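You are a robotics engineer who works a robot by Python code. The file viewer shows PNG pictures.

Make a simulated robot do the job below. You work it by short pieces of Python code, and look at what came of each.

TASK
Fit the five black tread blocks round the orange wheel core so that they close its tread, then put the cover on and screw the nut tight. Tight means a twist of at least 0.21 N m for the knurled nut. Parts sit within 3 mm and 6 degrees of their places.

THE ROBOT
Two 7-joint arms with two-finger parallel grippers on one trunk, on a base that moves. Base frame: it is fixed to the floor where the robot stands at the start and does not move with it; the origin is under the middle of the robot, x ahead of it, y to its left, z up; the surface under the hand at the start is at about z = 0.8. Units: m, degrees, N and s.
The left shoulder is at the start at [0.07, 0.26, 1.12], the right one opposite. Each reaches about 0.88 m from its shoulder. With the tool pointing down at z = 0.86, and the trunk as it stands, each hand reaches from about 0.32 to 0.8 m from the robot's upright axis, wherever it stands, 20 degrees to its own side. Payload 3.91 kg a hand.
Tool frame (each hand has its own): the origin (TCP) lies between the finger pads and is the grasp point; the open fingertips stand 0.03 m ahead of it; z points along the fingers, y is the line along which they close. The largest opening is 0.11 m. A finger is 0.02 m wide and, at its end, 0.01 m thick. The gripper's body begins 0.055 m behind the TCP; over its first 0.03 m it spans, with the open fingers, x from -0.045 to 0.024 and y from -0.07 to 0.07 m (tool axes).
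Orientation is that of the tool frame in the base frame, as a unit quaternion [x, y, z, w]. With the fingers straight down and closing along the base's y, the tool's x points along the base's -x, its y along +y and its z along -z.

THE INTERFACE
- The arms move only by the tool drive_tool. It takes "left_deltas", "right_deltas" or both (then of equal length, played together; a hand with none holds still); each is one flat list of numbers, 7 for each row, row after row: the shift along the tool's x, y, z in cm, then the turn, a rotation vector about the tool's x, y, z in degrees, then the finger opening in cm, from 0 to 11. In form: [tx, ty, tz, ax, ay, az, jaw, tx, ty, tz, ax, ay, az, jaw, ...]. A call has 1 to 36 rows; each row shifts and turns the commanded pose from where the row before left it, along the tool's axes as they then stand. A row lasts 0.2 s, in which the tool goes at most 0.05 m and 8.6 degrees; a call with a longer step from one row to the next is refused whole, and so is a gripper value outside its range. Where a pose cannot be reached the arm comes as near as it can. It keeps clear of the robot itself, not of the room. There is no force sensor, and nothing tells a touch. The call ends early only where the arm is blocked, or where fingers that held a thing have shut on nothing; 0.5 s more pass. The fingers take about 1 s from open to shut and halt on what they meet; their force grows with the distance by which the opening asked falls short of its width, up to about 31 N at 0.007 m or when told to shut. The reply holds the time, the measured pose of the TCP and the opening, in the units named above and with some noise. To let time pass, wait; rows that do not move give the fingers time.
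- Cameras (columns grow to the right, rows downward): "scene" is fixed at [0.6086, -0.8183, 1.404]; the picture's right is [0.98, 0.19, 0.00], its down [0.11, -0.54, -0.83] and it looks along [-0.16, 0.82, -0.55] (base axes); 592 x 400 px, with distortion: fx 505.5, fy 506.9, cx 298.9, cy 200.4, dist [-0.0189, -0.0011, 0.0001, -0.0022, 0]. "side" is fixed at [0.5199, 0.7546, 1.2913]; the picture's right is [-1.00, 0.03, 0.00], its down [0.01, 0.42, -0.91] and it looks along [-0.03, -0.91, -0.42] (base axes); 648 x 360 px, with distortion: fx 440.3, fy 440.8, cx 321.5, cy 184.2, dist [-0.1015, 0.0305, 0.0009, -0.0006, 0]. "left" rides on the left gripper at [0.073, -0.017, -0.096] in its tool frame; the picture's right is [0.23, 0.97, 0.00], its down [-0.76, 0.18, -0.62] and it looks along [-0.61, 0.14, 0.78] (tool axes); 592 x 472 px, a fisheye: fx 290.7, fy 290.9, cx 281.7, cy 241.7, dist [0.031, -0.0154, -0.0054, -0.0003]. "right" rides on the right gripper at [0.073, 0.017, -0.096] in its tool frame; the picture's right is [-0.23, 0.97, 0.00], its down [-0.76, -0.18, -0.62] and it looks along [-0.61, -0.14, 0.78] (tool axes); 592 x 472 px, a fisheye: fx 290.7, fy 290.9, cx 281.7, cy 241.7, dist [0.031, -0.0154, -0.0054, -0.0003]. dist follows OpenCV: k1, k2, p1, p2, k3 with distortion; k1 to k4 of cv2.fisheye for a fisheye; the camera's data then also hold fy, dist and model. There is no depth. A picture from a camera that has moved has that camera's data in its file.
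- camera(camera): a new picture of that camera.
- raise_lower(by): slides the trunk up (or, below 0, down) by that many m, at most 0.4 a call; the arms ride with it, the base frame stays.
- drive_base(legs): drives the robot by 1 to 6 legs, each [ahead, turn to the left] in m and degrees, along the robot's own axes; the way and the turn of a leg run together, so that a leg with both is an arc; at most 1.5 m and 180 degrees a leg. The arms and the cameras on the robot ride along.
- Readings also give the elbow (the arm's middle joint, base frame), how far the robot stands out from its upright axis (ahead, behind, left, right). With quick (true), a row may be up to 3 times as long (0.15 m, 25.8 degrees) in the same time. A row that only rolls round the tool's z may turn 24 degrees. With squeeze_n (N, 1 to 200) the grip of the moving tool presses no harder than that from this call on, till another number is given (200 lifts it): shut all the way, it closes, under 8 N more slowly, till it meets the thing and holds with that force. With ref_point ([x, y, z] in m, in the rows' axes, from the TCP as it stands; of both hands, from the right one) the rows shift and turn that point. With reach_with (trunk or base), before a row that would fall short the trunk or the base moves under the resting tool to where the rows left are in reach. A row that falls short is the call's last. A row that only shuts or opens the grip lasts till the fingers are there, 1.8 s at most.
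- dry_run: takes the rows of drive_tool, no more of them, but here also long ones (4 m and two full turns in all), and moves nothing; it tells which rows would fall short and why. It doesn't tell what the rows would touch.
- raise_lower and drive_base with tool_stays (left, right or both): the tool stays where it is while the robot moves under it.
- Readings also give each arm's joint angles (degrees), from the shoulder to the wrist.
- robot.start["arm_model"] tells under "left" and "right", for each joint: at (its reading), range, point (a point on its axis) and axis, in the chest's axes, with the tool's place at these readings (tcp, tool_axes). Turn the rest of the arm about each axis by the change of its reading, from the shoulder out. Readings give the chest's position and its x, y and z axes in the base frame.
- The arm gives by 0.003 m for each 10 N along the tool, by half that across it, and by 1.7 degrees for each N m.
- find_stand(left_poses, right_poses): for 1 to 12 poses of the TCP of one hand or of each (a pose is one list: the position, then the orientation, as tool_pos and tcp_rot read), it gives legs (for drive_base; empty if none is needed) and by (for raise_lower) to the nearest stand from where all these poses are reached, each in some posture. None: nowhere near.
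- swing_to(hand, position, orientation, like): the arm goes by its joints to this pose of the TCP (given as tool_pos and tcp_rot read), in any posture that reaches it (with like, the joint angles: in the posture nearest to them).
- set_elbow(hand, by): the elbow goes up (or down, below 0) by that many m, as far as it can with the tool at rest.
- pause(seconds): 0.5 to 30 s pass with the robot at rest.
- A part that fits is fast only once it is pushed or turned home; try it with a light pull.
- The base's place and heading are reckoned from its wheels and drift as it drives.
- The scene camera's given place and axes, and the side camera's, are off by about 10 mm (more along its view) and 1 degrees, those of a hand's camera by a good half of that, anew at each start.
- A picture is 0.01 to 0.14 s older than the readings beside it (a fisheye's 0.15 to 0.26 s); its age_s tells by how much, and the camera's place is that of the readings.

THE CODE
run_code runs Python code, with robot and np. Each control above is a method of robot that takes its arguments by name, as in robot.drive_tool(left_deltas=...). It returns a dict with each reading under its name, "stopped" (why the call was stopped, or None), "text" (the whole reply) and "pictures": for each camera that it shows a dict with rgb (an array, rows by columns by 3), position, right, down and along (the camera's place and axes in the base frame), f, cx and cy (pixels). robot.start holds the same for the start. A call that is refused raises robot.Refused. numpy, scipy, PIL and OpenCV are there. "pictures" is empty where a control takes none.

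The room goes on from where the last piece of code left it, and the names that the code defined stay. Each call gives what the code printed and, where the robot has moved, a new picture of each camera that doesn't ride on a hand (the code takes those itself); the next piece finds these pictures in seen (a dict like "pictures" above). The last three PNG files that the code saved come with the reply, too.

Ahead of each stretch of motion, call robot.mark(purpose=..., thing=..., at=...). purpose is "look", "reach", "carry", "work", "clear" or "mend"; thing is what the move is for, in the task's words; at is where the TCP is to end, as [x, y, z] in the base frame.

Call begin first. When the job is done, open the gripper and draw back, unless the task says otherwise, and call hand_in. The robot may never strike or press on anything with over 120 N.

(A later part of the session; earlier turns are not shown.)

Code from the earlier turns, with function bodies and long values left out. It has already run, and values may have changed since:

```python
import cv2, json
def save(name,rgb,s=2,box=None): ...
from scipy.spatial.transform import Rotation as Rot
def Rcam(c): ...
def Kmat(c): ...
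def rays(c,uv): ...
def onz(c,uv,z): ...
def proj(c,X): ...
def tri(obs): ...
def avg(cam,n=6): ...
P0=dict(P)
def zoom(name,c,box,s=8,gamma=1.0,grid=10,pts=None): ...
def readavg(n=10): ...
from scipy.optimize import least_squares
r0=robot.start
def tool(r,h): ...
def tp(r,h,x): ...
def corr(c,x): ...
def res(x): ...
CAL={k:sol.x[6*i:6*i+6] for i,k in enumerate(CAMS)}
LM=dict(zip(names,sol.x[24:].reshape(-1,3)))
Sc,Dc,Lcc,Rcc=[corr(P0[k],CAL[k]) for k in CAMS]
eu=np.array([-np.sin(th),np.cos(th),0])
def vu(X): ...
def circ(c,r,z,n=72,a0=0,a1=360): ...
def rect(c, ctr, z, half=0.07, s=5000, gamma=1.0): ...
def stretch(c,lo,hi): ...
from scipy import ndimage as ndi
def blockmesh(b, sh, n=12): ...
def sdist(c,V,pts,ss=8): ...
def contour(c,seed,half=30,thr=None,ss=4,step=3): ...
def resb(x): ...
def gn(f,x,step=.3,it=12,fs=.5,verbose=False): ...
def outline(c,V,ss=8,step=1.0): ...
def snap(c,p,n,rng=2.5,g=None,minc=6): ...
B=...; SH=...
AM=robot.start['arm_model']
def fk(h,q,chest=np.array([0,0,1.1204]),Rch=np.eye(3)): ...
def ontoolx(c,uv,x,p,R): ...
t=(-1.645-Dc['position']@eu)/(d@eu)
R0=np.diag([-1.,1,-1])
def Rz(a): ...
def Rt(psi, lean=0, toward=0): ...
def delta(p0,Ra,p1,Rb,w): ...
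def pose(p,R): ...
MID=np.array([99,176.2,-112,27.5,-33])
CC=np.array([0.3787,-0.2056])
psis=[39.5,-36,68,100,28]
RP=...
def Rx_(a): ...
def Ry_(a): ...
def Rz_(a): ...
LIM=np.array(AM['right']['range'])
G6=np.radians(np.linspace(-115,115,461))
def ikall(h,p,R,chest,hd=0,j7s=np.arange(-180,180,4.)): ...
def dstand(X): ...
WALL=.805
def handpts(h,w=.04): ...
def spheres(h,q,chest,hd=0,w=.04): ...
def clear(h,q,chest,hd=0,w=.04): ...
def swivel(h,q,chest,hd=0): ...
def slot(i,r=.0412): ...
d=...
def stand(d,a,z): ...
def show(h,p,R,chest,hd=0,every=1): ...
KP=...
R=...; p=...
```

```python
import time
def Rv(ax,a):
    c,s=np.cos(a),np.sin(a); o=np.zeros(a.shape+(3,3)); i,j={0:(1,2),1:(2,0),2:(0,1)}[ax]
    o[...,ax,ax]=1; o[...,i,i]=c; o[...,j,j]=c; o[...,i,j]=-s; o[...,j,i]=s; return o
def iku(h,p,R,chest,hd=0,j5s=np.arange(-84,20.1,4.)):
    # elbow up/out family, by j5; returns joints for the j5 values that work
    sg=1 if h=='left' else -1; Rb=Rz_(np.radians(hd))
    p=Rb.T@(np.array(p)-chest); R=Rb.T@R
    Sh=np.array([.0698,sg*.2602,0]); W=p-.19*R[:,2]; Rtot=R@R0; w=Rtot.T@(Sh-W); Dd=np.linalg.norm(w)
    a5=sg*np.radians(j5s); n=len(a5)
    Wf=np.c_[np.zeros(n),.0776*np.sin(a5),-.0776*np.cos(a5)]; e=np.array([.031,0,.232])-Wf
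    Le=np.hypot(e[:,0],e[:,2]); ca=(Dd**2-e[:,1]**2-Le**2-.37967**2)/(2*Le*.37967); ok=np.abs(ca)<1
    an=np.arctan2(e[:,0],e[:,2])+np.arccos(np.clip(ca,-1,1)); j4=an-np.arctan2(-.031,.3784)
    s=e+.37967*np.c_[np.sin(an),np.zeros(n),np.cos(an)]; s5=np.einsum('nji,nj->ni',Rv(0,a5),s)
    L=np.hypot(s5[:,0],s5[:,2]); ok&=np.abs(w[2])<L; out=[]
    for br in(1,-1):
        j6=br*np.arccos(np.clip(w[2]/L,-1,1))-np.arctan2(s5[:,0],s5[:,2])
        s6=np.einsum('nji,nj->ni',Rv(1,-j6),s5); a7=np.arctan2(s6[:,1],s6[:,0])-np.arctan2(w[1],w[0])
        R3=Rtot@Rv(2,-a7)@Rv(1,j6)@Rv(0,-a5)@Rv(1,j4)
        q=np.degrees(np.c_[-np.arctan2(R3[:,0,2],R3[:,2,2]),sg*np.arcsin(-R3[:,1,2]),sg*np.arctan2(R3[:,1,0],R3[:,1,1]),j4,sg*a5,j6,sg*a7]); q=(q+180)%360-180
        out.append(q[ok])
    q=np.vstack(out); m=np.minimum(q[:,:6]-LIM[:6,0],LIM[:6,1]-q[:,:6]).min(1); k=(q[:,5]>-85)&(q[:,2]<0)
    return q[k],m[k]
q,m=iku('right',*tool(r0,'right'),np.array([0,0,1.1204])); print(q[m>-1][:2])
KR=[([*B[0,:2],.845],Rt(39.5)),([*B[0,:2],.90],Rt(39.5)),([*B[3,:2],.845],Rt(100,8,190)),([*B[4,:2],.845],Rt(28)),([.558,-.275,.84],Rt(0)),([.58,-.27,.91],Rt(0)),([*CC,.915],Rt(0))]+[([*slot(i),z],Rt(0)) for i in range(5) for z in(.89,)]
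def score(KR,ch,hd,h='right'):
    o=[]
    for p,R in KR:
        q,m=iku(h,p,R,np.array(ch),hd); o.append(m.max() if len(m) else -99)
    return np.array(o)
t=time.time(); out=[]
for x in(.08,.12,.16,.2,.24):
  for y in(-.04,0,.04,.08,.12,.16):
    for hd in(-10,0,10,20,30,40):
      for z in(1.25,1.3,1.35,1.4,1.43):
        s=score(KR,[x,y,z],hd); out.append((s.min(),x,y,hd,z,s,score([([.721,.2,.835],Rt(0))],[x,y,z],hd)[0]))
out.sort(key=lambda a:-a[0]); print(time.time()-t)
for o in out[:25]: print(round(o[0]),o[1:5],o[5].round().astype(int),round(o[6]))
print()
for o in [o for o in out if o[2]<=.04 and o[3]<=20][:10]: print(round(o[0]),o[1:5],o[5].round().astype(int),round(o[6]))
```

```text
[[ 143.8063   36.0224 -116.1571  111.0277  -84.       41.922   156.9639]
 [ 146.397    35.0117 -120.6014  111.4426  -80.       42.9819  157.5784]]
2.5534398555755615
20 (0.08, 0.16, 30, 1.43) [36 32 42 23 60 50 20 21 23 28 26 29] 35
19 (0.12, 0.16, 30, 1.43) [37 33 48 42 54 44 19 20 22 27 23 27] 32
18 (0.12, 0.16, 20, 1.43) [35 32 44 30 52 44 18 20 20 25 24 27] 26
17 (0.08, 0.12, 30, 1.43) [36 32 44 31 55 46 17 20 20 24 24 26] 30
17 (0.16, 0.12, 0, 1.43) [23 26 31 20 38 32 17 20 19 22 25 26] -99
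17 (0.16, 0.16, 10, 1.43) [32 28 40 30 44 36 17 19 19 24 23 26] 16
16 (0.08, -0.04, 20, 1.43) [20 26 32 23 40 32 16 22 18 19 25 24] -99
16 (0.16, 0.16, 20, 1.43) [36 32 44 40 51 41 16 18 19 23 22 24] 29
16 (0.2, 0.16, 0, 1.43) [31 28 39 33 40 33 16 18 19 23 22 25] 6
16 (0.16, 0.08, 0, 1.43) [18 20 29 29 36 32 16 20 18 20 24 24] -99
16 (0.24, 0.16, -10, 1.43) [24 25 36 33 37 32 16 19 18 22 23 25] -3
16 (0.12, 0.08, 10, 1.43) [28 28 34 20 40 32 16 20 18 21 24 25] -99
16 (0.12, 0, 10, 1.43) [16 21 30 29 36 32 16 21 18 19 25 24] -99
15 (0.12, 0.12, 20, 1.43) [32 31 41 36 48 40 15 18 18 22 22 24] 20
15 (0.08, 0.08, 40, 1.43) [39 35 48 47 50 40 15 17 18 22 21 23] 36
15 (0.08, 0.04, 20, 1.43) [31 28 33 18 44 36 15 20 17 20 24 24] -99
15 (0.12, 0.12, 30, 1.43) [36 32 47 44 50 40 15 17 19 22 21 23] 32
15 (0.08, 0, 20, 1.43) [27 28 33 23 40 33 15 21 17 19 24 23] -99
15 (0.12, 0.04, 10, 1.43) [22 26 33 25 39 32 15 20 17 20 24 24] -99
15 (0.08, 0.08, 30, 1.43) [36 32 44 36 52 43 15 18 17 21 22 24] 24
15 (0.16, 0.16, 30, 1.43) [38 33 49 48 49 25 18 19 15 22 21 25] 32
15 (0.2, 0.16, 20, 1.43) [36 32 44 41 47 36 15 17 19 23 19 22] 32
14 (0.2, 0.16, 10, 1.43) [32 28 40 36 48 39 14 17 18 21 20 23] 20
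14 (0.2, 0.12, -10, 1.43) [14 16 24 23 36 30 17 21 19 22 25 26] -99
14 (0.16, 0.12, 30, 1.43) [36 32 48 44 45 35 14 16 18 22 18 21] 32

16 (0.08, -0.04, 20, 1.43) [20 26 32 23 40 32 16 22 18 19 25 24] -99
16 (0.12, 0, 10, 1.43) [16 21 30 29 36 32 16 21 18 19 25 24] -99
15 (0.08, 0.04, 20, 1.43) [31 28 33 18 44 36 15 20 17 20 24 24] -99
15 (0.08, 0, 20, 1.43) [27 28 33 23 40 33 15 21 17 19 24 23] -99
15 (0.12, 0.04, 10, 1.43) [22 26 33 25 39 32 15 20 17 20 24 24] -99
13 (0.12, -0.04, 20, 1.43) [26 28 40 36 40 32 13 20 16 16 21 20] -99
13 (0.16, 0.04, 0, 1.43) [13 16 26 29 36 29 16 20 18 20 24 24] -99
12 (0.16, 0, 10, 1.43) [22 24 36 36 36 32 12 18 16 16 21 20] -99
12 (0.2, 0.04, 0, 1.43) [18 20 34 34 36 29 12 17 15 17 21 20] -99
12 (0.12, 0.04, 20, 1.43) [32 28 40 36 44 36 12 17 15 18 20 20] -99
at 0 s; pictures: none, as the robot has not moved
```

```python
def summ(h,p,R,ch,hd,psi):
    L=[(swivel(h,q,ch,hd),q) for q in ikall(h,p,R,np.array(ch),hd,np.arange(-180,180,2.)) if q[4]<0 and q[3]>8]; L=[l for l in L if l[0]>0]; L.sort(key=lambda a:a[0])
    if not L: return 'none'
    sw=np.array([l[0] for l in L]); s='sw %.0f..%.0f '%(sw[0],sw[-1])
    for t in(50,80,110,140):
        i=np.abs(sw-t).argmin()
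        if abs(sw[i]-t)<12: s+='| %d: c%.0f w%.0f f%.0f j5 %.0f j2 %.0f'%(t,*(1000*np.array(clear(h,L[i][1],ch,hd))),(L[i][1][6]+psi)%360,L[i][1][4],L[i][1][1])
    return s
KP=[('B0',[*B[0,:2],.845],39.5),('B1',[*B[1,:2],.845],144),('B3',[*B[3,:2],.845],100),('B4',[*B[4,:2],.845],28),('mid',[.58,-.27,.89],100),('S1',[*slot(1),.88],266),('S0',[*slot(0),.88],9),('S4',[*slot(4),.88],237),('top',[*CC,.91],200),('nut',[.721,.2,.835],10)]
for ch,hd in(([.10,.10,1.42],32),([.12,.12,1.42],30),([.11,.02,1.42],20)):
    print(ch,hd)
    for n,p,psi in KP: print(' ',n,summ('right',p,Rt(psi),ch,hd,psi))
```

```text
[0.1, 0.1, 1.42] 32
  B0 sw 26..180 | 50: c77 w32 f152 j5 -46 j2 42| 80: c64 w22 f132 j5 -65 j2 42| 110: c15 w26 f114 j5 -75 j2 34| 140: c-27 w33 f94 j5 -76 j2 23
  B1 sw 24..180 | 50: c81 w28 f140 j5 -46 j2 52| 80: c59 w28 f120 j5 -65 j2 50| 110: c22 w28 f102 j5 -75 j2 39| 140: c-17 w28 f82 j5 -76 j2 26
  B3 sw 17..180 | 50: c104 w-4 f116 j5 -54 j2 51| 80: c80 w-4 f90 j5 -65 j2 45| 110: c54 w-4 f72 j5 -65 j2 39| 140: c21 w-4 f52 j5 -56 j2 31
  B4 sw 13..180 | 50: c126 w32 f104 j5 -54 j2 58| 80: c116 w32 f78 j5 -65 j2 50| 110: c99 w32 f60 j5 -64 j2 43| 140: c75 w32 f42 j5 -56 j2 35
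  mid sw 21..91 | 50: c78 w221 f122 j5 -47 j2 74| 80: c78 w224 f110 j5 -71 j2 55
  S1 sw 3..80 | 50: c107 w445 f96 j5 -49 j2 31| 80: c107 w445 f90 j5 -77 j2 10
  S0 sw 7..79 | 50: c91 w394 f121 j5 -47 j2 50| 80: c91 w400 f115 j5 -77 j2 27
  S4 sw 6..83 | 50: c62 w343 f113 j5 -48 j2 51| 80: c62 w343 f105 j5 -78 j2 28
  top sw 19..71 | 50: c95 w359 f120 j5 -48 j2 53| 80: c95 w359 f118 j5 -82 j2 30
  nut sw 24..180 | 50: c88 w8 f148 j5 -56 j2 12| 80: c66 w-5 f122 j5 -62 j2 12| 110: c37 w4 f106 j5 -59 j2 12| 140: c-0 w12 f88 j5 -50 j2 9
[0.12, 0.12, 1.42] 30
  B0 sw 26..180 | 50: c77 w29 f152 j5 -46 j2 43| 80: c67 w21 f134 j5 -64 j2 44| 110: c12 w23 f116 j5 -77 j2 35| 140: c-26 w33 f98 j5 -81 j2 23
  B1 sw 25..180 | 50: c82 w28 f140 j5 -46 j2 53| 80: c59 w28 f120 j5 -65 j2 50| 110: c23 w28 f104 j5 -76 j2 40| 140: c-20 w28 f84 j5 -80 j2 26
  B3 sw 19..179 | 50: c109 w-4 f118 j5 -52 j2 52| 80: c84 w-4 f94 j5 -65 j2 47| 110: c55 w-4 f76 j5 -67 j2 40| 140: c20 w-4 f56 j5 -61 j2 31
  B4 sw 13..180 | 50: c129 w32 f106 j5 -52 j2 59| 80: c120 w32 f82 j5 -65 j2 52| 110: c98 w32 f62 j5 -66 j2 43| 140: c70 w32 f42 j5 -59 j2 34
  mid sw 23..89 | 50: c78 w222 f120 j5 -45 j2 75| 80: c78 w227 f106 j5 -74 j2 52
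  S1 sw 6..81 | 50: c107 w445 f88 j5 -50 j2 25| 80: c107 w445 f82 j5 -78 j2 6
  S0 sw 1..80 | 50: c91 w405 f111 j5 -49 j2 44| 80: c91 w411 f105 j5 -78 j2 20
  S4 sw 0..83 | 50: c62 w343 f107 j5 -49 j2 48| 80: c62 w343 f99 j5 -78 j2 26
  top sw 7..47 | 50: c95 w359 f112 j5 -54 j2 45
  nut sw 26..180 | 50: c101 w10 f160 j5 -51 j2 14| 80: c75 w-9 f134 j5 -64 j2 15| 110: c39 w-6 f116 j5 -65 j2 14| 140: c-4 w12 f94 j5 -56 j2 9
[0.11, 0.02, 1.42] 20
  B0 sw 25..179 | 50: c76 w33 f146 j5 -55 j2 13| 80: c56 w26 f122 j5 -65 j2 13| 110: c25 w33 f104 j5 -64 j2 12| 140: c-13 w33 f84 j5 -56 j2 8
  B1 sw 27..180 | 50: c75 w28 f144 j5 -51 j2 25| 80: c60 w28 f122 j5 -65 j2 26| 110: c35 w28 f102 j5 -69 j2 22| 140: c6 w28 f82 j5 -63 j2 16
  B3 sw 6..179 | 50: c86 w-4 f82 j5 -59 j2 21| 80: c80 w-4 f76 j5 -57 j2 22| 110: c70 w-4 f68 j5 -54 j2 21| 140: c46 w-4 f52 j5 -44 j2 18
  B4 sw 19..180 | 50: c134 w32 f112 j5 -57 j2 36| 80: c135 w32 f86 j5 -64 j2 34| 110: c128 w32 f70 j5 -62 j2 30| 140: c110 w32 f52 j5 -53 j2 25
  mid sw 33..88 | 50: c78 w210 f144 j5 -48 j2 63| 80: c78 w208 f132 j5 -74 j2 57
  S1 sw 26..74 | 50: c107 w356 f166 j5 -52 j2 53| 80: c107 w396 f162 j5 -73 j2 51
  S0 sw 38..75 | 50: c91 w234 f187 j5 -45 j2 36| 80: c91 w339 f181 j5 -74 j2 46
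  S4 sw 23..80 | 50: c62 w339 f155 j5 -51 j2 60| 80: c62 w341 f149 j5 -77 j2 52
  top none
  nut none
at 0 s; pictures: none, as the robot has not moved
```

```python
def emu(wps,ch,hd):
    p,R=tool(r0,'right'); rows=[]; Rb=Rz(hd)
    for pw,Rw in wps:
        p1=Rb.T@(np.array(pw)-ch)+[0,0,1.1204]; R1=Rb.T@Rw; rows+=delta(p,R,p1,R1,.04); p,R=p1,R1
    return robot.dry_run(right_deltas=rows)['text'][:230]
def trip(i,ps,pe,lean=0):
    return [([*B[i,:2],.90],Rt(ps,lean,190)),([*B[i,:2],.845],Rt(ps,lean,190)),([*B[i,:2],.885],Rt(ps,lean,190)),([.70,-.25,.89],Rt(ps)),([.56,-.28,.89],Rt((ps+pe)/2)),([*slot(i),.885],Rt(pe)),([*slot(i),.852],Rt(pe)),([*slot(i),.885],Rt(pe))]
for ch,hd in(([.093,.09,1.42],35),):
    ch=np.array(ch); st=[([.72,-.1,1.2],Rt(35))]
    print('B4',emu(st+trip(4,28,237),ch,hd))
    print('B0',emu(st+trip(0,39.5,9),ch,hd))
    print('B1',emu(st+trip(1,-36,86),ch,hd))
    print('B1b',emu(st+trip(1,144,266),ch,hd))
    print('B2',emu(st+trip(2,68,-22),ch,hd))
    print('B3',emu(st+trip(3,100,117.5,5),ch,hd))
    print('nut',emu([([.72,.2,1.2],Rt(10)),([.721,.2,.835],Rt(10,5,190)),([.721,.2,.90],Rt(10,5,190)),([.72,-.25,.9],Rt(10)),([.56,-.28,.9],Rt(120)),([*CC,.91],Rt(250)),([*CC,.88],Rt(250)),([*CC,.88],Rt(100)),([*CC,.88],Rt(-40))],ch,hd))
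    print('B4,B0',emu(st+trip(4,28,237)+[([.56,-.28,.89],Rt(130)),([.70,-.25,.89],Rt(40))]+trip(0,39.5,9),ch,hd))
```

```text
B4 every row is in reach
B0 every row is in reach
B1 every row is in reach
B1b every row is in reach
B2 every row is in reach
B3 every row is in reach
nut every row is in reach
B4,B0 every row is in reach
at 0 s; pictures: scene, side
```

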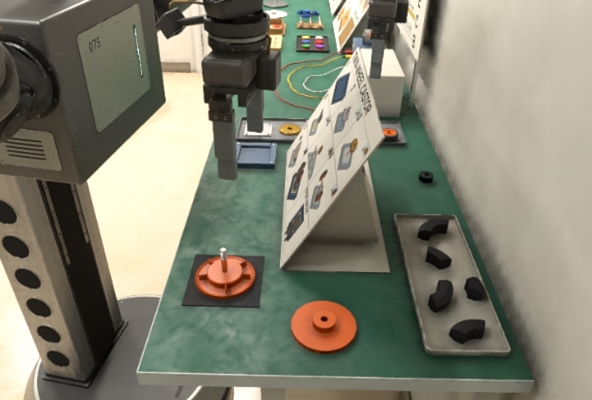

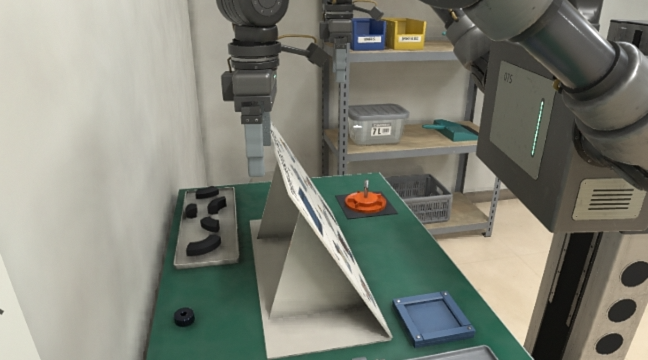

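```python
LOG=[]; VIEWS=[]
def rep(r):
    global RD
    RD={k:v for k,v in r.items() if k!='pictures'}; LOG.append(RD)
    p,R=tool(r,'right'); q=np.array(r['right_joint angles']); ch=np.array(r['chest position']); hd=r['robot x, y, heading'][2]
    psi=np.degrees(np.arctan2(R[1,1],R[0,1]))-90
    print('t',r['time'],'stopped',r['stopped'],'p',p,'psi %.1f'%(psi%360),'z',R[:,2],'w',r['right_width'],'\n  q',q,'sw %.0f'%swivel('right',q,ch,hd),'clear %.3f %.3f'%clear('right',q,ch,hd,r['right_width']),'chest',ch,'base',r['robot x, y, heading'])
    return r
def shot(n=4):
    c=avg('right',n); c['name']='right'; c['rd']=RD; VIEWS.append(c); return c
robot.mark(purpose='reach',thing='black tread block',at=[float(B[4,0]),float(B[4,1]),0.845])
r=rep(robot.raise_lower(by=0.30)); print(r['text'])
v=shot(); save('a.png',v['rgb'],2)
l=avg('left',3); save('b.png',l['rgb'],1.5)
```

```text
t 4.3 stopped None p [ 0.4456 -0.2843  1.4271] psi 0.1 z [-0.002 -0.002 -1.   ] w 0.1099 
  q [ 144.3   36.  -116.6  111.1  -83.7   42.3  157. ] sw 56 clear 0.377 0.366 chest [ 0.0003 -0.0011  1.4172] base [0.0014, 0.0022, 0.0]
time: 4.3
left_tool_pos: [0.5878, 0.1594, 1.3955]
left_tcp_rot: [0.0, 1.0, -0.001, -0.001]
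left_width: 0.11
left_joint angles: [128.2, 9.2, -119.1, 71.2, -83.6, 42.4, 144.4]
left_elbow: [0.3783, 0.297, 1.6412]
right_tool_pos: [0.4456, -0.2843, 1.4271]
right_tcp_rot: [-0.001, 1.0, -0.001, -0.001]
right_width: 0.1099
right_joint angles: [144.3, 36.0, -116.6, 111.1, -83.7, 42.3, 157.0]
right_elbow: [0.2698, -0.4607, 1.6757]
trunk travel left (down, up): [-0.93, 0.01]
robot x, y, heading: [0.0014, 0.0022, 0.0]
stands out: [0.64, 0.284, 0.375, 0.537]
chest position: [0.0003, -0.0011, 1.4172]
chest axes: [[1.0, 0.0, -0.0003], [0.0, 1.0, 0.0002], [0.0003, -0.0002, 1.0]]
at 4 s; pictures: scene, side, a.png, b.png
```

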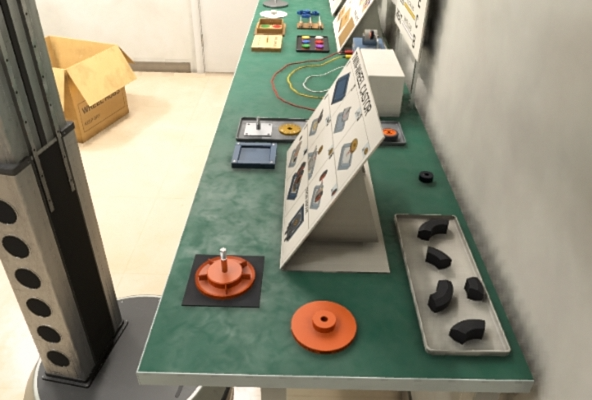

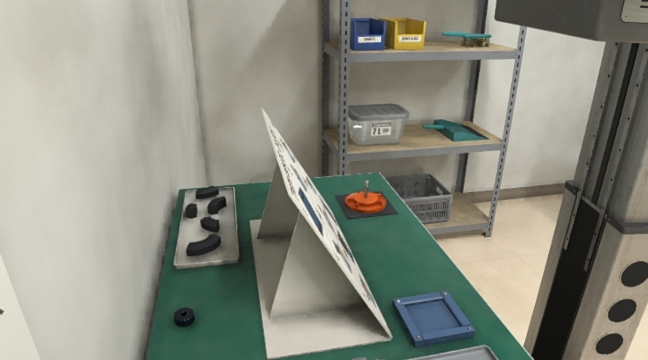

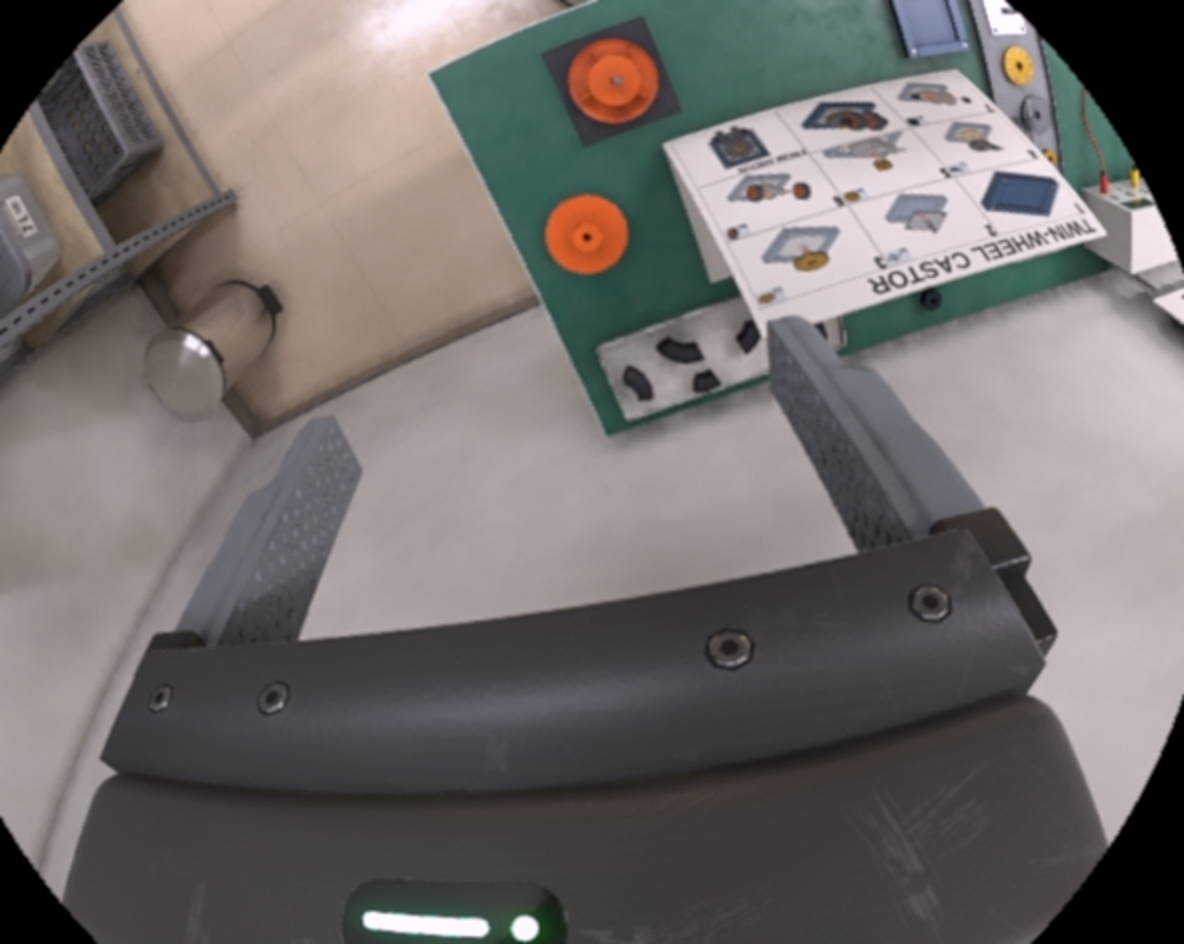

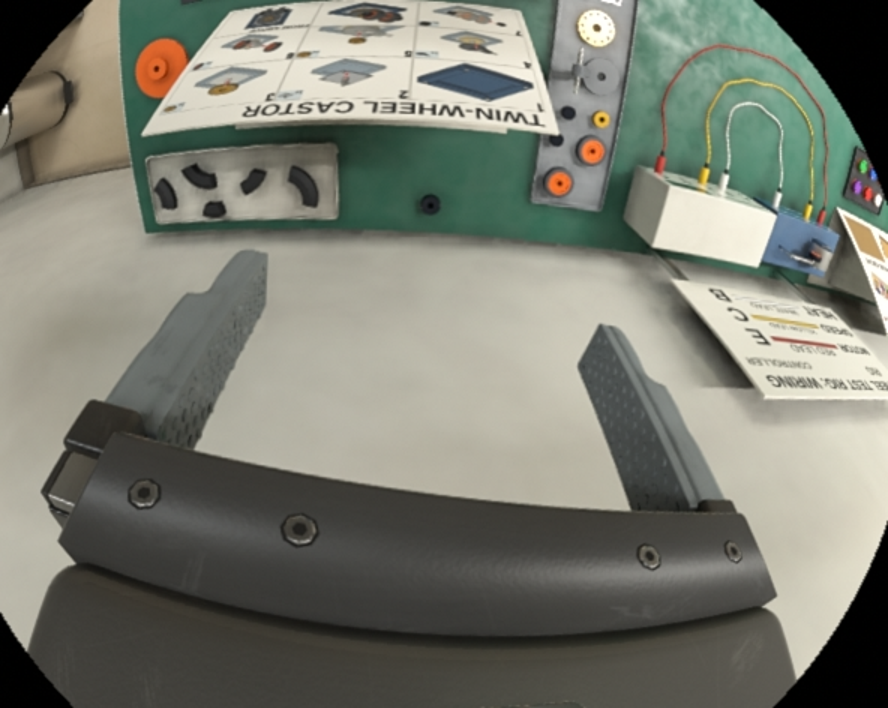

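```python
S1=avg('scene',8); S1['name']='scene'; D1=avg('side',8); D1['name']='side'; l['name']='left'; L1=l
print(tri([(corr(S1,CAL['scene']),(384,136)),(corr(D1,CAL['side']),(262,107))]))
r=rep(robot.drive_base(legs=[[0,53],[0.13,-18]])); print(r['text'])
v=shot(); save('a.png',v['rgb'],2)
l=avg('left',3); l['name']='left'; L2=l
```

```text
(array([ 0.6128, -0.1348,  1.0635]), [0.0012, 0.0012])
t 8.8 stopped None p [0.6158 0.1067 1.4271] psi 34.7 z [ 0.  0. -1.] w 0.1099 
  q [ 144.2   36.  -116.5  111.1  -83.8   42.3  157.1] sw 56 clear 0.328 0.123 chest [0.091  0.0881 1.4196] base [0.0921, 0.0883, 34.6]
time: 8.8
left_tool_pos: [0.4818, 0.5524, 1.3951]
left_tcp_rot: [-0.297, 0.955, 0.0, -0.001]
left_width: 0.11
left_joint angles: [128.1, 9.1, -119.1, 70.9, -83.7, 42.4, 144.2]
left_elbow: [0.2346, 0.5445, 1.6398]
right_tool_pos: [0.6158, 0.1067, 1.4271]
right_tcp_rot: [-0.298, 0.955, 0.0, 0.0]
right_width: 0.1099
right_joint angles: [144.2, 36.0, -116.5, 111.1, -83.8, 42.3, 157.1]
right_elbow: [0.5718, -0.1367, 1.6707]
trunk travel left (down, up): [-0.929, 0.011]
robot x, y, heading: [0.0921, 0.0883, 34.6]
stands out: [0.64, 0.284, 0.375, 0.537]
chest position: [0.091, 0.0881, 1.4196]
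chest axes: [[0.8232, 0.5678, 0.0002], [-0.5678, 0.8232, 0.0001], [-0.0001, -0.0002, 1.0]]
at 9 s; pictures: scene, side, a.png
```

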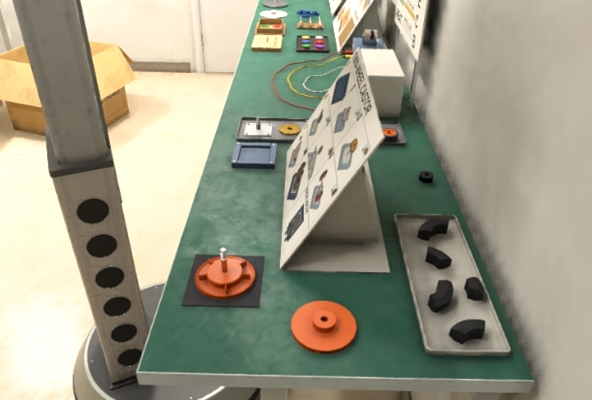

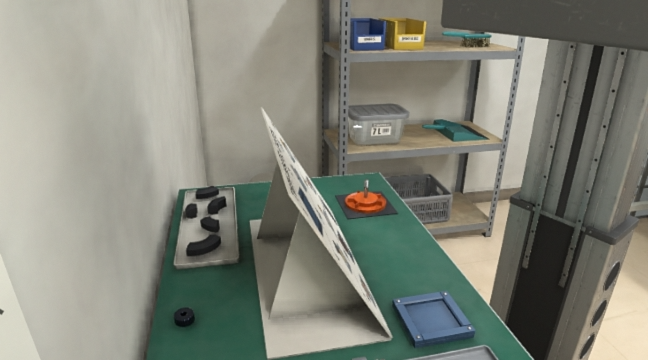

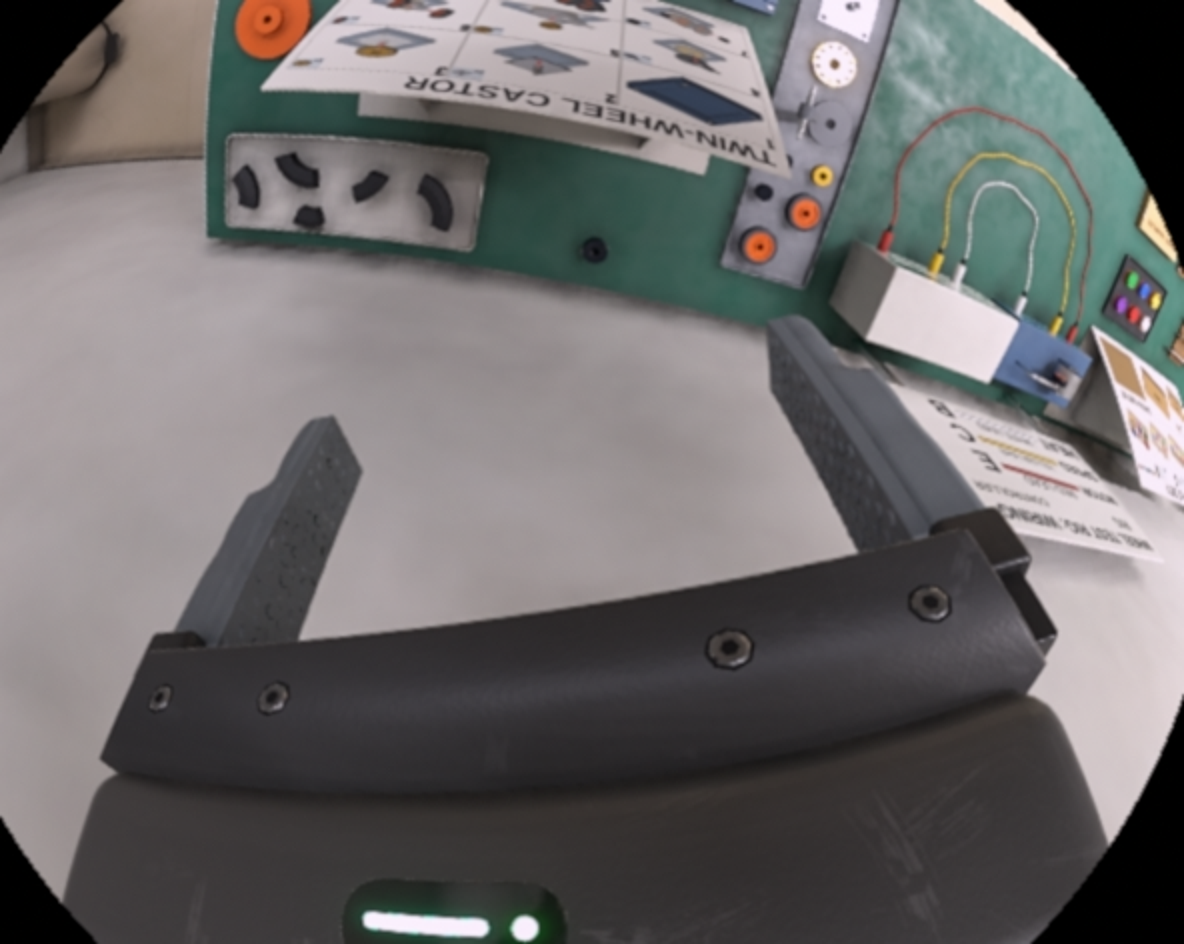

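```python
vc=corr(VIEWS[-1],CAL['right'])
pts=np.vstack([proj(vc,np.array(list(LM.values())))]+[proj(vc,blockmesh(b,SH,4).reshape(-1,3)) for b in B])
zoom('a.png',vc,(95,0,315,145),6,0.7,20,pts)
zoom('b.png',vc,(340,0,470,185),6,0.7,20,pts)
vc=corr(VIEWS[-2],CAL['right'])
pts=np.vstack([proj(vc,np.array(list(LM.values())))]+[proj(vc,blockmesh(b,SH,4).reshape(-1,3)) for b in B])
zoom('c.png',vc,(200,0,560,230),4,0.7,20,pts)
```

```text
at 9 s; pictures: a.png, b.png, c.png
```

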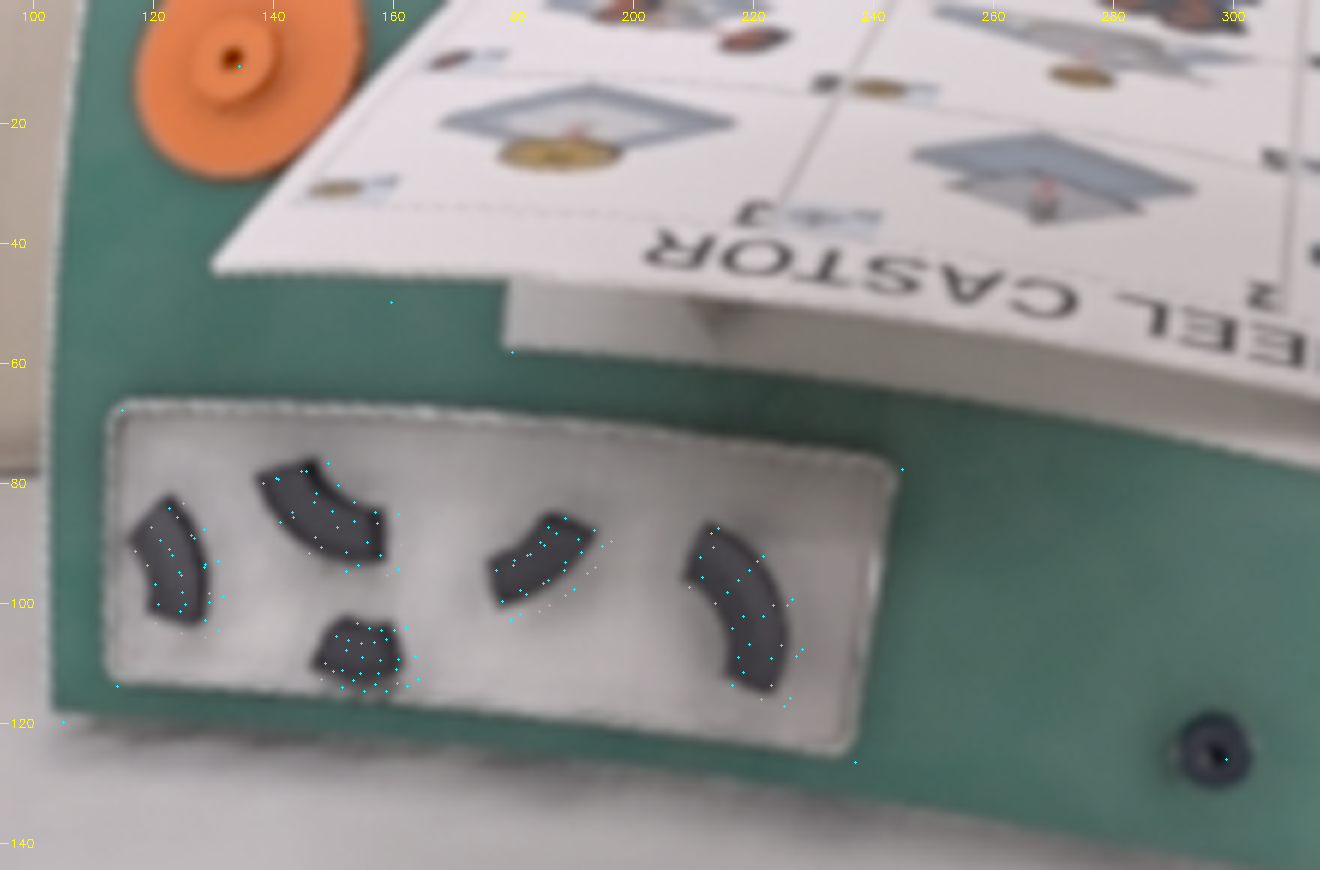

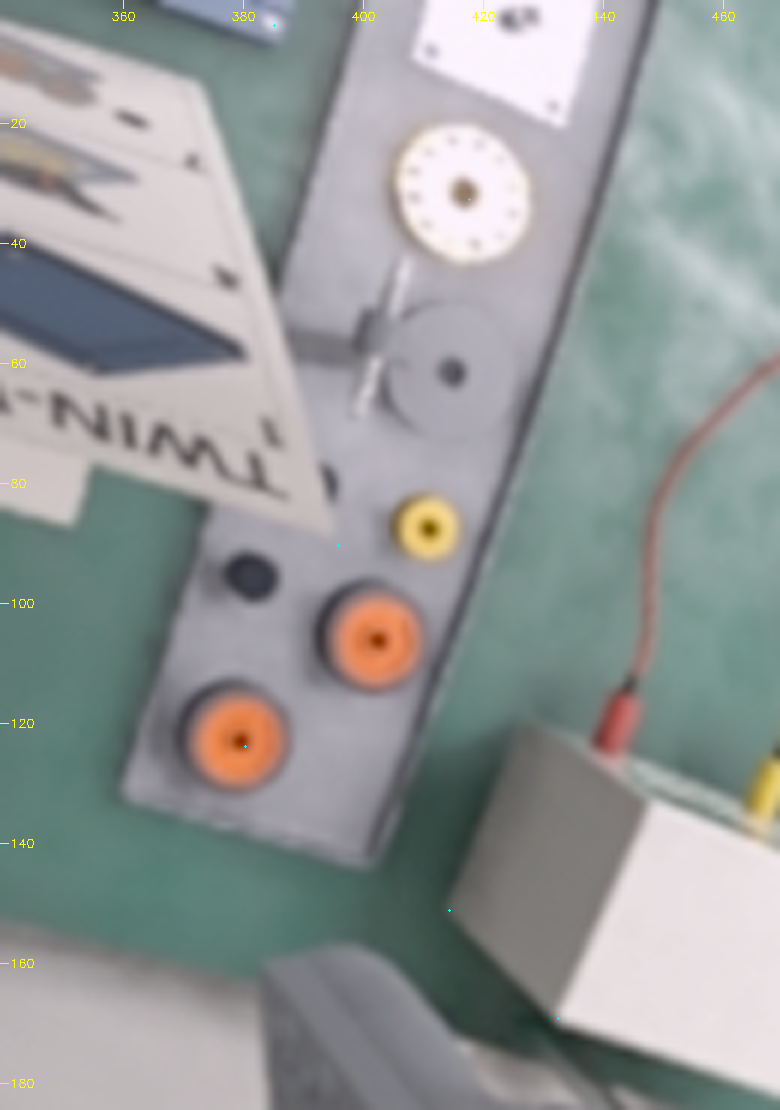

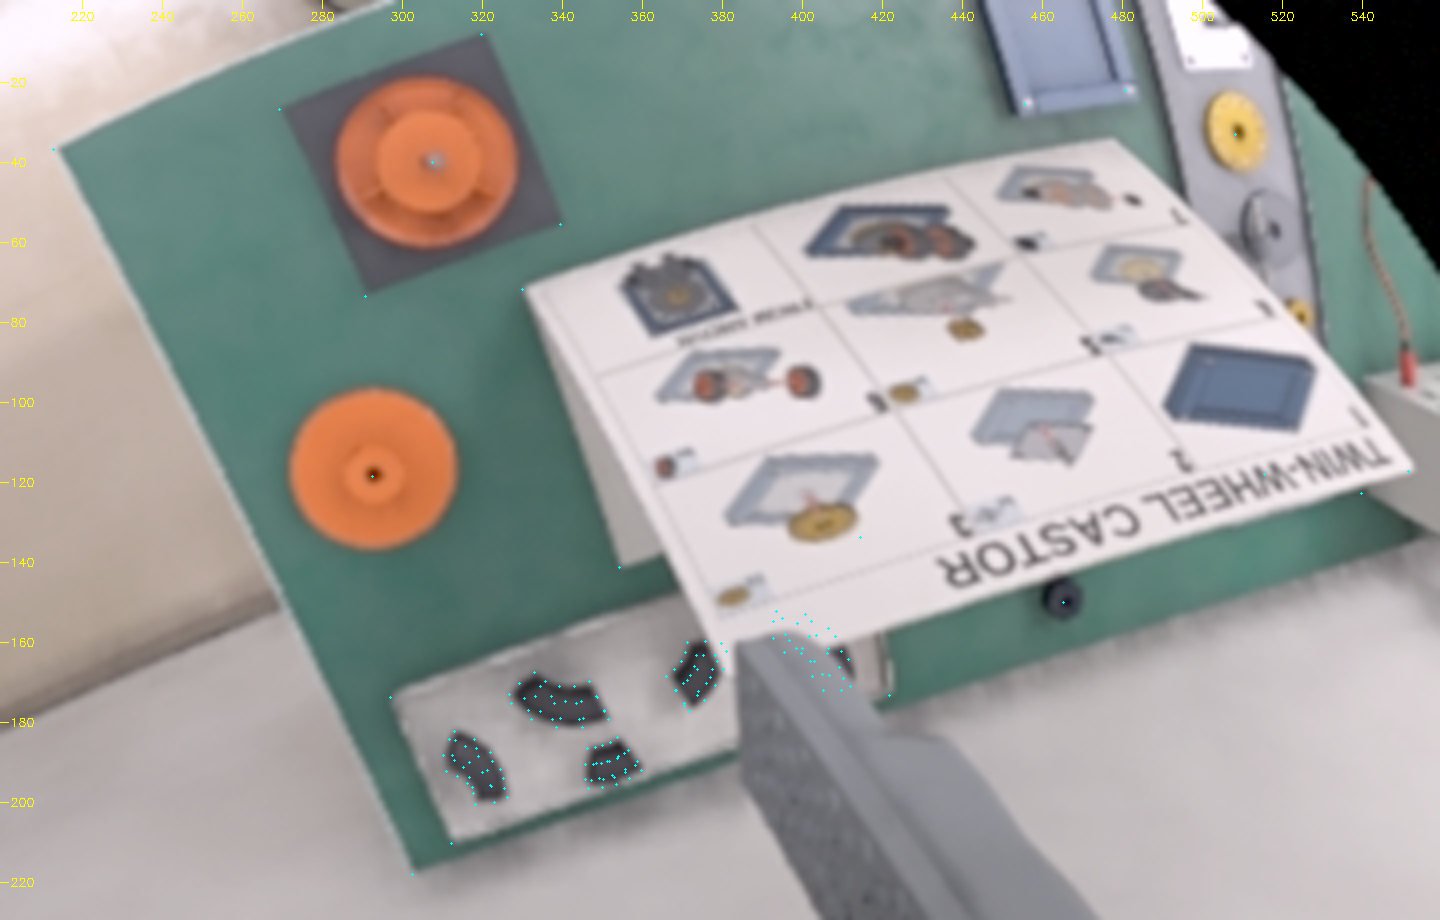

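```python
def Rs(s): return Rot.from_rotvec(np.radians([s[4],s[5],0])).as_matrix()@Rz(s[3])@R0
def leanv(lean,toward): a=np.radians(toward); return [-lean*np.sin(a),lean*np.cos(a)]
def W_(x,y,z,psi,w,lean=0,toward=190): return np.array([x,y,z,psi,*leanv(lean,toward),w],float)
def plan(wps,start=None,v=.04,a=8.2,blend=.04,acc=.35,last=None):
    K=[np.array(CUR if start is None else start,float)]+[np.array(k,float) for k in wps]
    pts=[K[0]]
    for i in range(1,len(K)-1):
        la=np.linalg.norm(K[i][:3]-K[i-1][:3]); lb=np.linalg.norm(K[i+1][:3]-K[i][:3])
        A=K[i]+(K[i-1]-K[i])*min(.5,blend/max(la,1e-6)); Bq=K[i]+(K[i+1]-K[i])*min(.5,blend/max(lb,1e-6))
        pts+=[(1-t)**2*A+2*t*(1-t)*K[i]+t*t*Bq for t in np.linspace(0,1,15)]
    pts=np.array(pts+[K[-1]]); d=np.diff(pts,axis=0)
    ds=np.maximum(np.linalg.norm(d[:,:3],axis=1)/v,np.linalg.norm(d[:,3:6],axis=1)/a)+1e-9; s=np.r_[0,np.cumsum(ds)]
    n=1
    while True:
        k=np.arange(n); st=np.minimum(1,np.minimum((k+1)*acc,(n-k)*acc))
        if st.sum()>=s[-1]: break
        n+=1
    u=np.cumsum(st)*s[-1]/st.sum()
    return np.stack([np.interp(u,s,pts[:,j]) for j in range(7)],1)
def torows(path,start=None):
    s0=CUR if start is None else start; rows=[]
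    for s in path: rows+=delta(s0[:3],Rs(s0),s[:3],Rs(s),s[6]); s0=s
    return [float(x) for x in rows]
def handclear(path):
    o=[]
    for s in path:
        H=np.vstack([handpts('right',s[6]),[0,0,-.19,.048]]); X=H[:,:3]@Rs(s).T+s[:3]
        o.append([(dstand(X)-H[:,3]).min(),(WALL-vu(X)[:,0]-H[:,3]).min()])
    return np.min(o,0)
def run(path,dry=True,**kw):
    global CUR
    assert len(path)<=36,len(path)
    rows=torows(path); hc=handclear(path); print('rows',len(path),'hand clear',hc)
    assert hc[0]>.008
    if dry:
        t=robot.dry_run(right_deltas=rows)['text']; assert t.startswith('every row'),t
    r=rep(robot.drive_tool(right_deltas=rows,**kw)); CUR=np.array(path[-1])
    p,R=tool(r,'right'); print('  err mm',(p-CUR[:3])*1000,'deg',np.degrees(Rot.from_matrix(R@Rs(CUR).T).as_rotvec())); RD['cmd']=CUR.copy()
    return r
CUR=W_(.6158,.1067,1.4271,34.65,.11)
r=run(plan([W_(.770,-.247,1.0,28,.045)])); print(r['text'][:80],list(r['pictures']))
v=shot(); save('a.png',v['rgb'],2)
```

```text
rows 17 hand clear [0.0885 0.0362]
t 12.8 stopped None p [ 0.7716 -0.2481  1.    ] psi 28.1 z [-0.0005  0.0019 -1.    ] w 0.0449 
  q [  91.4   77.4 -127.5   80.   -54.2    6.2  101.1] sw 45 clear 0.133 0.035 chest [0.0914 0.0878 1.4143] base [0.092, 0.0882, 34.6]
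  err mm [ 1.6 -1.1  0. ] deg [0.1112 0.0277 0.1281]
time: 12.8
left_tool_pos: [0.482, 0.5526, 1.3949]
left_tcp_rot: [-0.297, 0.955,  []
at 13 s; pictures: scene, side, a.png
```

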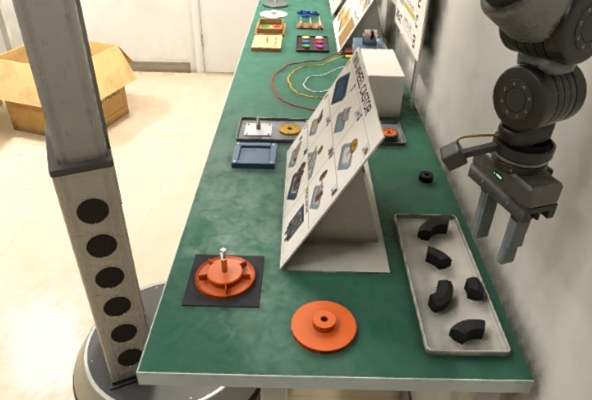

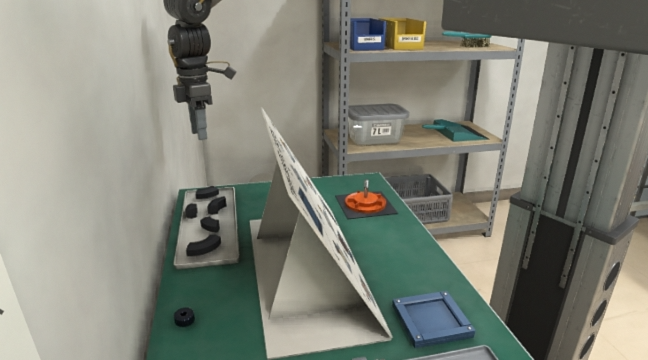

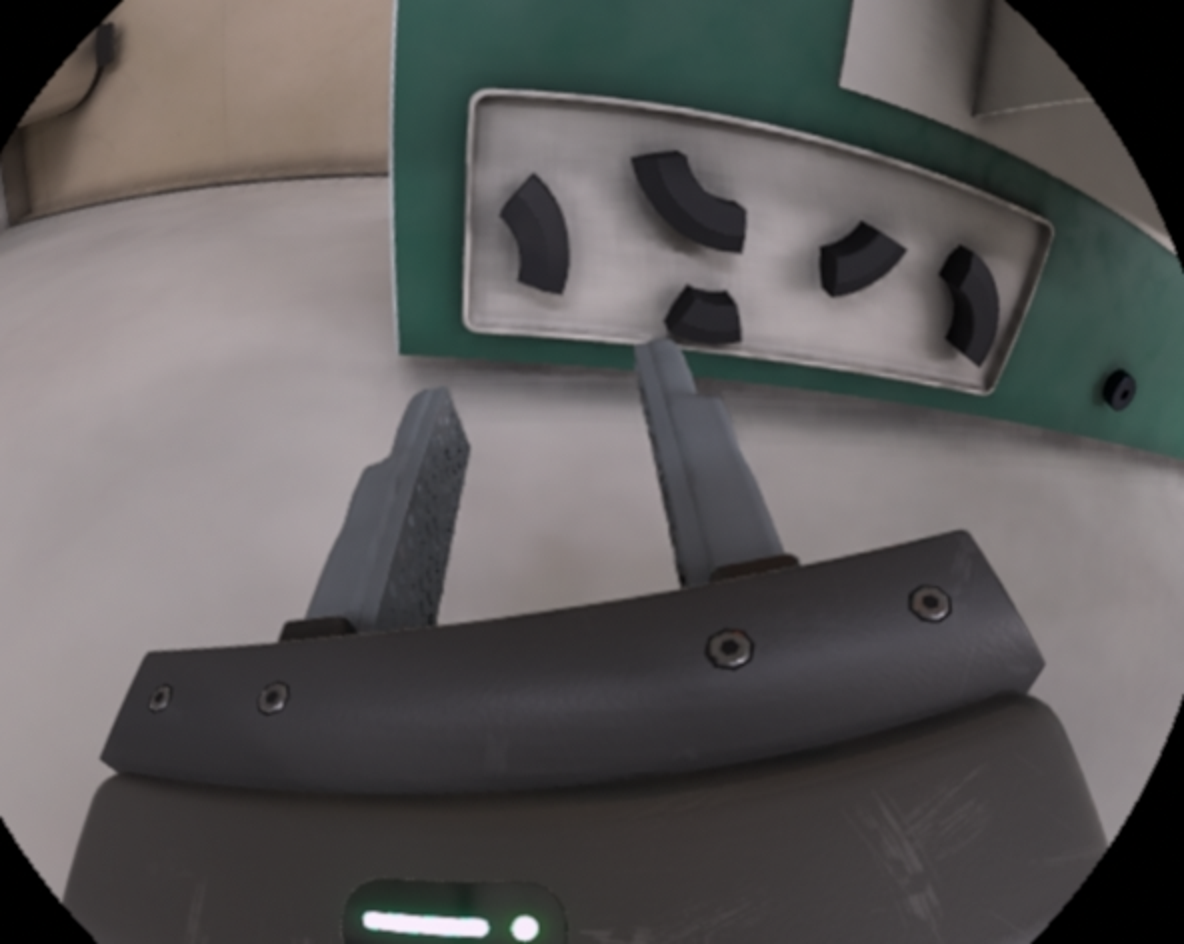

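```python
FX=[]
def fixedshot(n=4):
    a=avg('scene',n); a['name']='scene'; b=avg('side',n); b['name']='side'; a['rd']=b['rd']=RD; FX.append((a,b)); return a,b
fixedshot()
def bpts(b,sh,par):
    # par: (t in -.5...5 along the arc, k profile index, may be fractional)
    ri,ro,rc,H,hc,z0=sh; rm=(ri+ro)/2; ph=np.radians(b[2])
    r=np.interp(par[:,1],range(7),[ri,rc,ro,ro,rc,ri,ri]); z=np.interp(par[:,1],range(7),[0,0,hc,H-hc,H,H,0]); a=ph+np.radians(b[3])*par[:,0]
    return np.c_[b[0]-rm*np.cos(ph)+r*np.cos(a),b[1]-rm*np.sin(ph)+r*np.sin(a),z0+z]
PAR=np.array([(t,k) for k in range(6) for t in np.linspace(-.44,.44,14)]+[(t,k+f) for t in(-.5,.5) for k in range(6) for f in(.2,.4,.6,.8)])
DPAR=np.array([(1e-3,0)]*84+[(0,1e-3)]*48)
def lin(c):
    if 'g' not in c: c['g']=ndi.spline_filter(c['rgb'].astype(np.float32).mean(2),3)
    return c['g']
def snap2(g,p,n,rng,minc=5,sign=1):
    t=np.arange(-rng,rng+.01,.1); Q=p[:,None,:]+n[:,None,:]*t[None,:,None]
    v=ndi.map_coordinates(g,[Q[...,1],Q[...,0]],order=3,mode='nearest',prefilter=False); d=np.gradient(v,.1,axis=1)
    d=np.abs(d) if sign==0 else d*sign
    d=ndi.gaussian_filter1d(d,4,axis=1,mode='nearest')
    i=d.argmax(1); ok=(i>1)&(i<len(t)-2)&(d.max(1)>minc)&(p[:,0]>2)&(p[:,1]>2)&(p[:,0]<g.shape[1]-3)&(p[:,1]<g.shape[0]-3)
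    return p+n*t[i][:,None],ok
def toolcam(x=None):
    c=dict(P0['right']); c.pop('g',None); c['position']=HC_P; c['right'],c['down'],c['along']=HC_R.T
    return corr(c,CAL['right'] if x is None else x)
Ls=[(tool(v['rd'],'right'),v) for v in VIEWS]+[(tool(r0,'right'),P0['right'])]
print([ (R.T@(v['position']-p)).round(4) for (p,R),v in Ls])
HC_P=np.array([.073,.017,-.096]); HC_R=Rot.from_matrix([R.T@Rcam(v) for (p,R),v in Ls]).mean().as_matrix(); print(HC_R.T)
def handmask(w,grow=3):
    m=np.zeros((472,592),np.uint8); c=toolcam()
    for s in(-1,1):
        for z0,z1,t in((-.06,.03,.009),(-.06,.002,.016)):
            X=[(x,s*(w/2+y),z) for x in(-.01,.01) for y in(0,t) for z in(z0,(z0+z1)/2,z1)]
            cv2.fillConvexPoly(m,cv2.convexHull(proj(c,X).round().astype(np.int32)),1)
    cv2.fillPoly(m,[np.array([(0,330),(75,324),(200,314),(350,290),(483,264),(592,264),(592,472),(0,472)],np.int32)],1)
    return cv2.dilate(m,np.ones((2*grow+1,2*grow+1),np.uint8))
def unmasked(c,p):
    if c['name']!='right': return np.ones(len(p),bool)
    m=handmask(c['rd']['right_width'] if 'rd' in c else .11); q=np.clip(p.round().astype(int),0,[591,471]); return m[q[:,1],q[:,0]]==0
def bedges(c,b,sh,rng=2,minc=5):
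    p=proj(c,bpts(b,sh,PAR)); 
    if not((p>0).all(1)&(p<c['rgb'].shape[1::-1]).all(1)).any(): return PAR[:0],p[:0],p[:0]
    t=proj(c,bpts(b,sh,PAR+DPAR))-p; t/=np.linalg.norm(t,axis=1)[:,None]+1e-12; n=np.c_[-t[:,1],t[:,0]]
    d=sdist(c,blockmesh(b,sh),np.vstack([p+n,p-n]),4).reshape(2,-1); n[d[1]>d[0]]*=-1; k=(d.max(0)>.7)&(d.min(0)<-.6)
    q,ok=snap2(lin(c),p,n,rng,minc); k&=ok&unmasked(c,q)
    return PAR[k],q[k],n[k]
def fitblock(c,b,sh=None,rngs=(6,3,1.5,1.5),span=False,minc=5):
    sh=SH if sh is None else sh; b=np.array(b,float); sc=np.array([.001,.001,1,1 if span else 0])
    for rng in rngs:
        par,q,n=bedges(c,b,sh,rng,minc)
        s=least_squares(lambda x:np.r_[((proj(c,bpts(b+x*sc,sh,par))-q)*n).sum(1),x*.01],np.zeros(4),loss='cauchy',f_scale=rng/4); b=b+s.x*sc
    return b,len(par),round(float(np.median(np.abs(s.fun))),2)
vc=corr(VIEWS[-1],CAL['right'])
for i in range(5):
    b,n,e=fitblock(vc,B[i],span=True); print(b,b-B[i],n,e)
a,b=FX[-1]; tips=[tp(RD,'right',(x,y,.03)) for x in(-.01,.01) for y in(-.0305,-.0225,.0225,.0305)]
zoom('a.png',a,(455,190,545,280),9,.7,10,proj(corr(a,CAL['scene']),tips))
zoom('b.png',b,(175,95,225,150),14,.8,10,proj(corr(b,CAL['side']),tips))
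zoom('c.png',VIEWS[-1],(0,60,215,190),6,.8,10)
```

```text
[array([ 0.075 ,  0.0178, -0.0955]), array([ 0.0716,  0.0151, -0.0948]), array([ 0.0735,  0.0168, -0.0935]), array([ 0.0736,  0.017 , -0.0955])]
[[-0.2292  0.9734 -0.0003]
 [-0.7612 -0.1795 -0.6232]
 [-0.6066 -0.1426  0.7821]]
[  0.7249  -0.0044 129.3533  93.431 ] [-0.0019 -0.0073 -0.1689 -1.3441] 53 0.1
[ 0.7329 -0.0933 53.6168 56.5156] [-0.0027 -0.0076 -0.535  -0.2751] 54 0.1
[  0.7388  -0.1925 -22.7464  80.8202] [-0.0031 -0.007  -0.8415 -0.4671] 45 0.18
[ 0.7911 -0.1624  8.3698 44.1573] [-0.0034 -0.0079 -1.4847 -0.115 ] 41 0.1
[  0.7712  -0.2539 117.58    68.6575] [-0.0033 -0.0075 -0.1819 -0.002 ] 53 0.19
at 13 s; pictures: a.png, b.png, c.png
```

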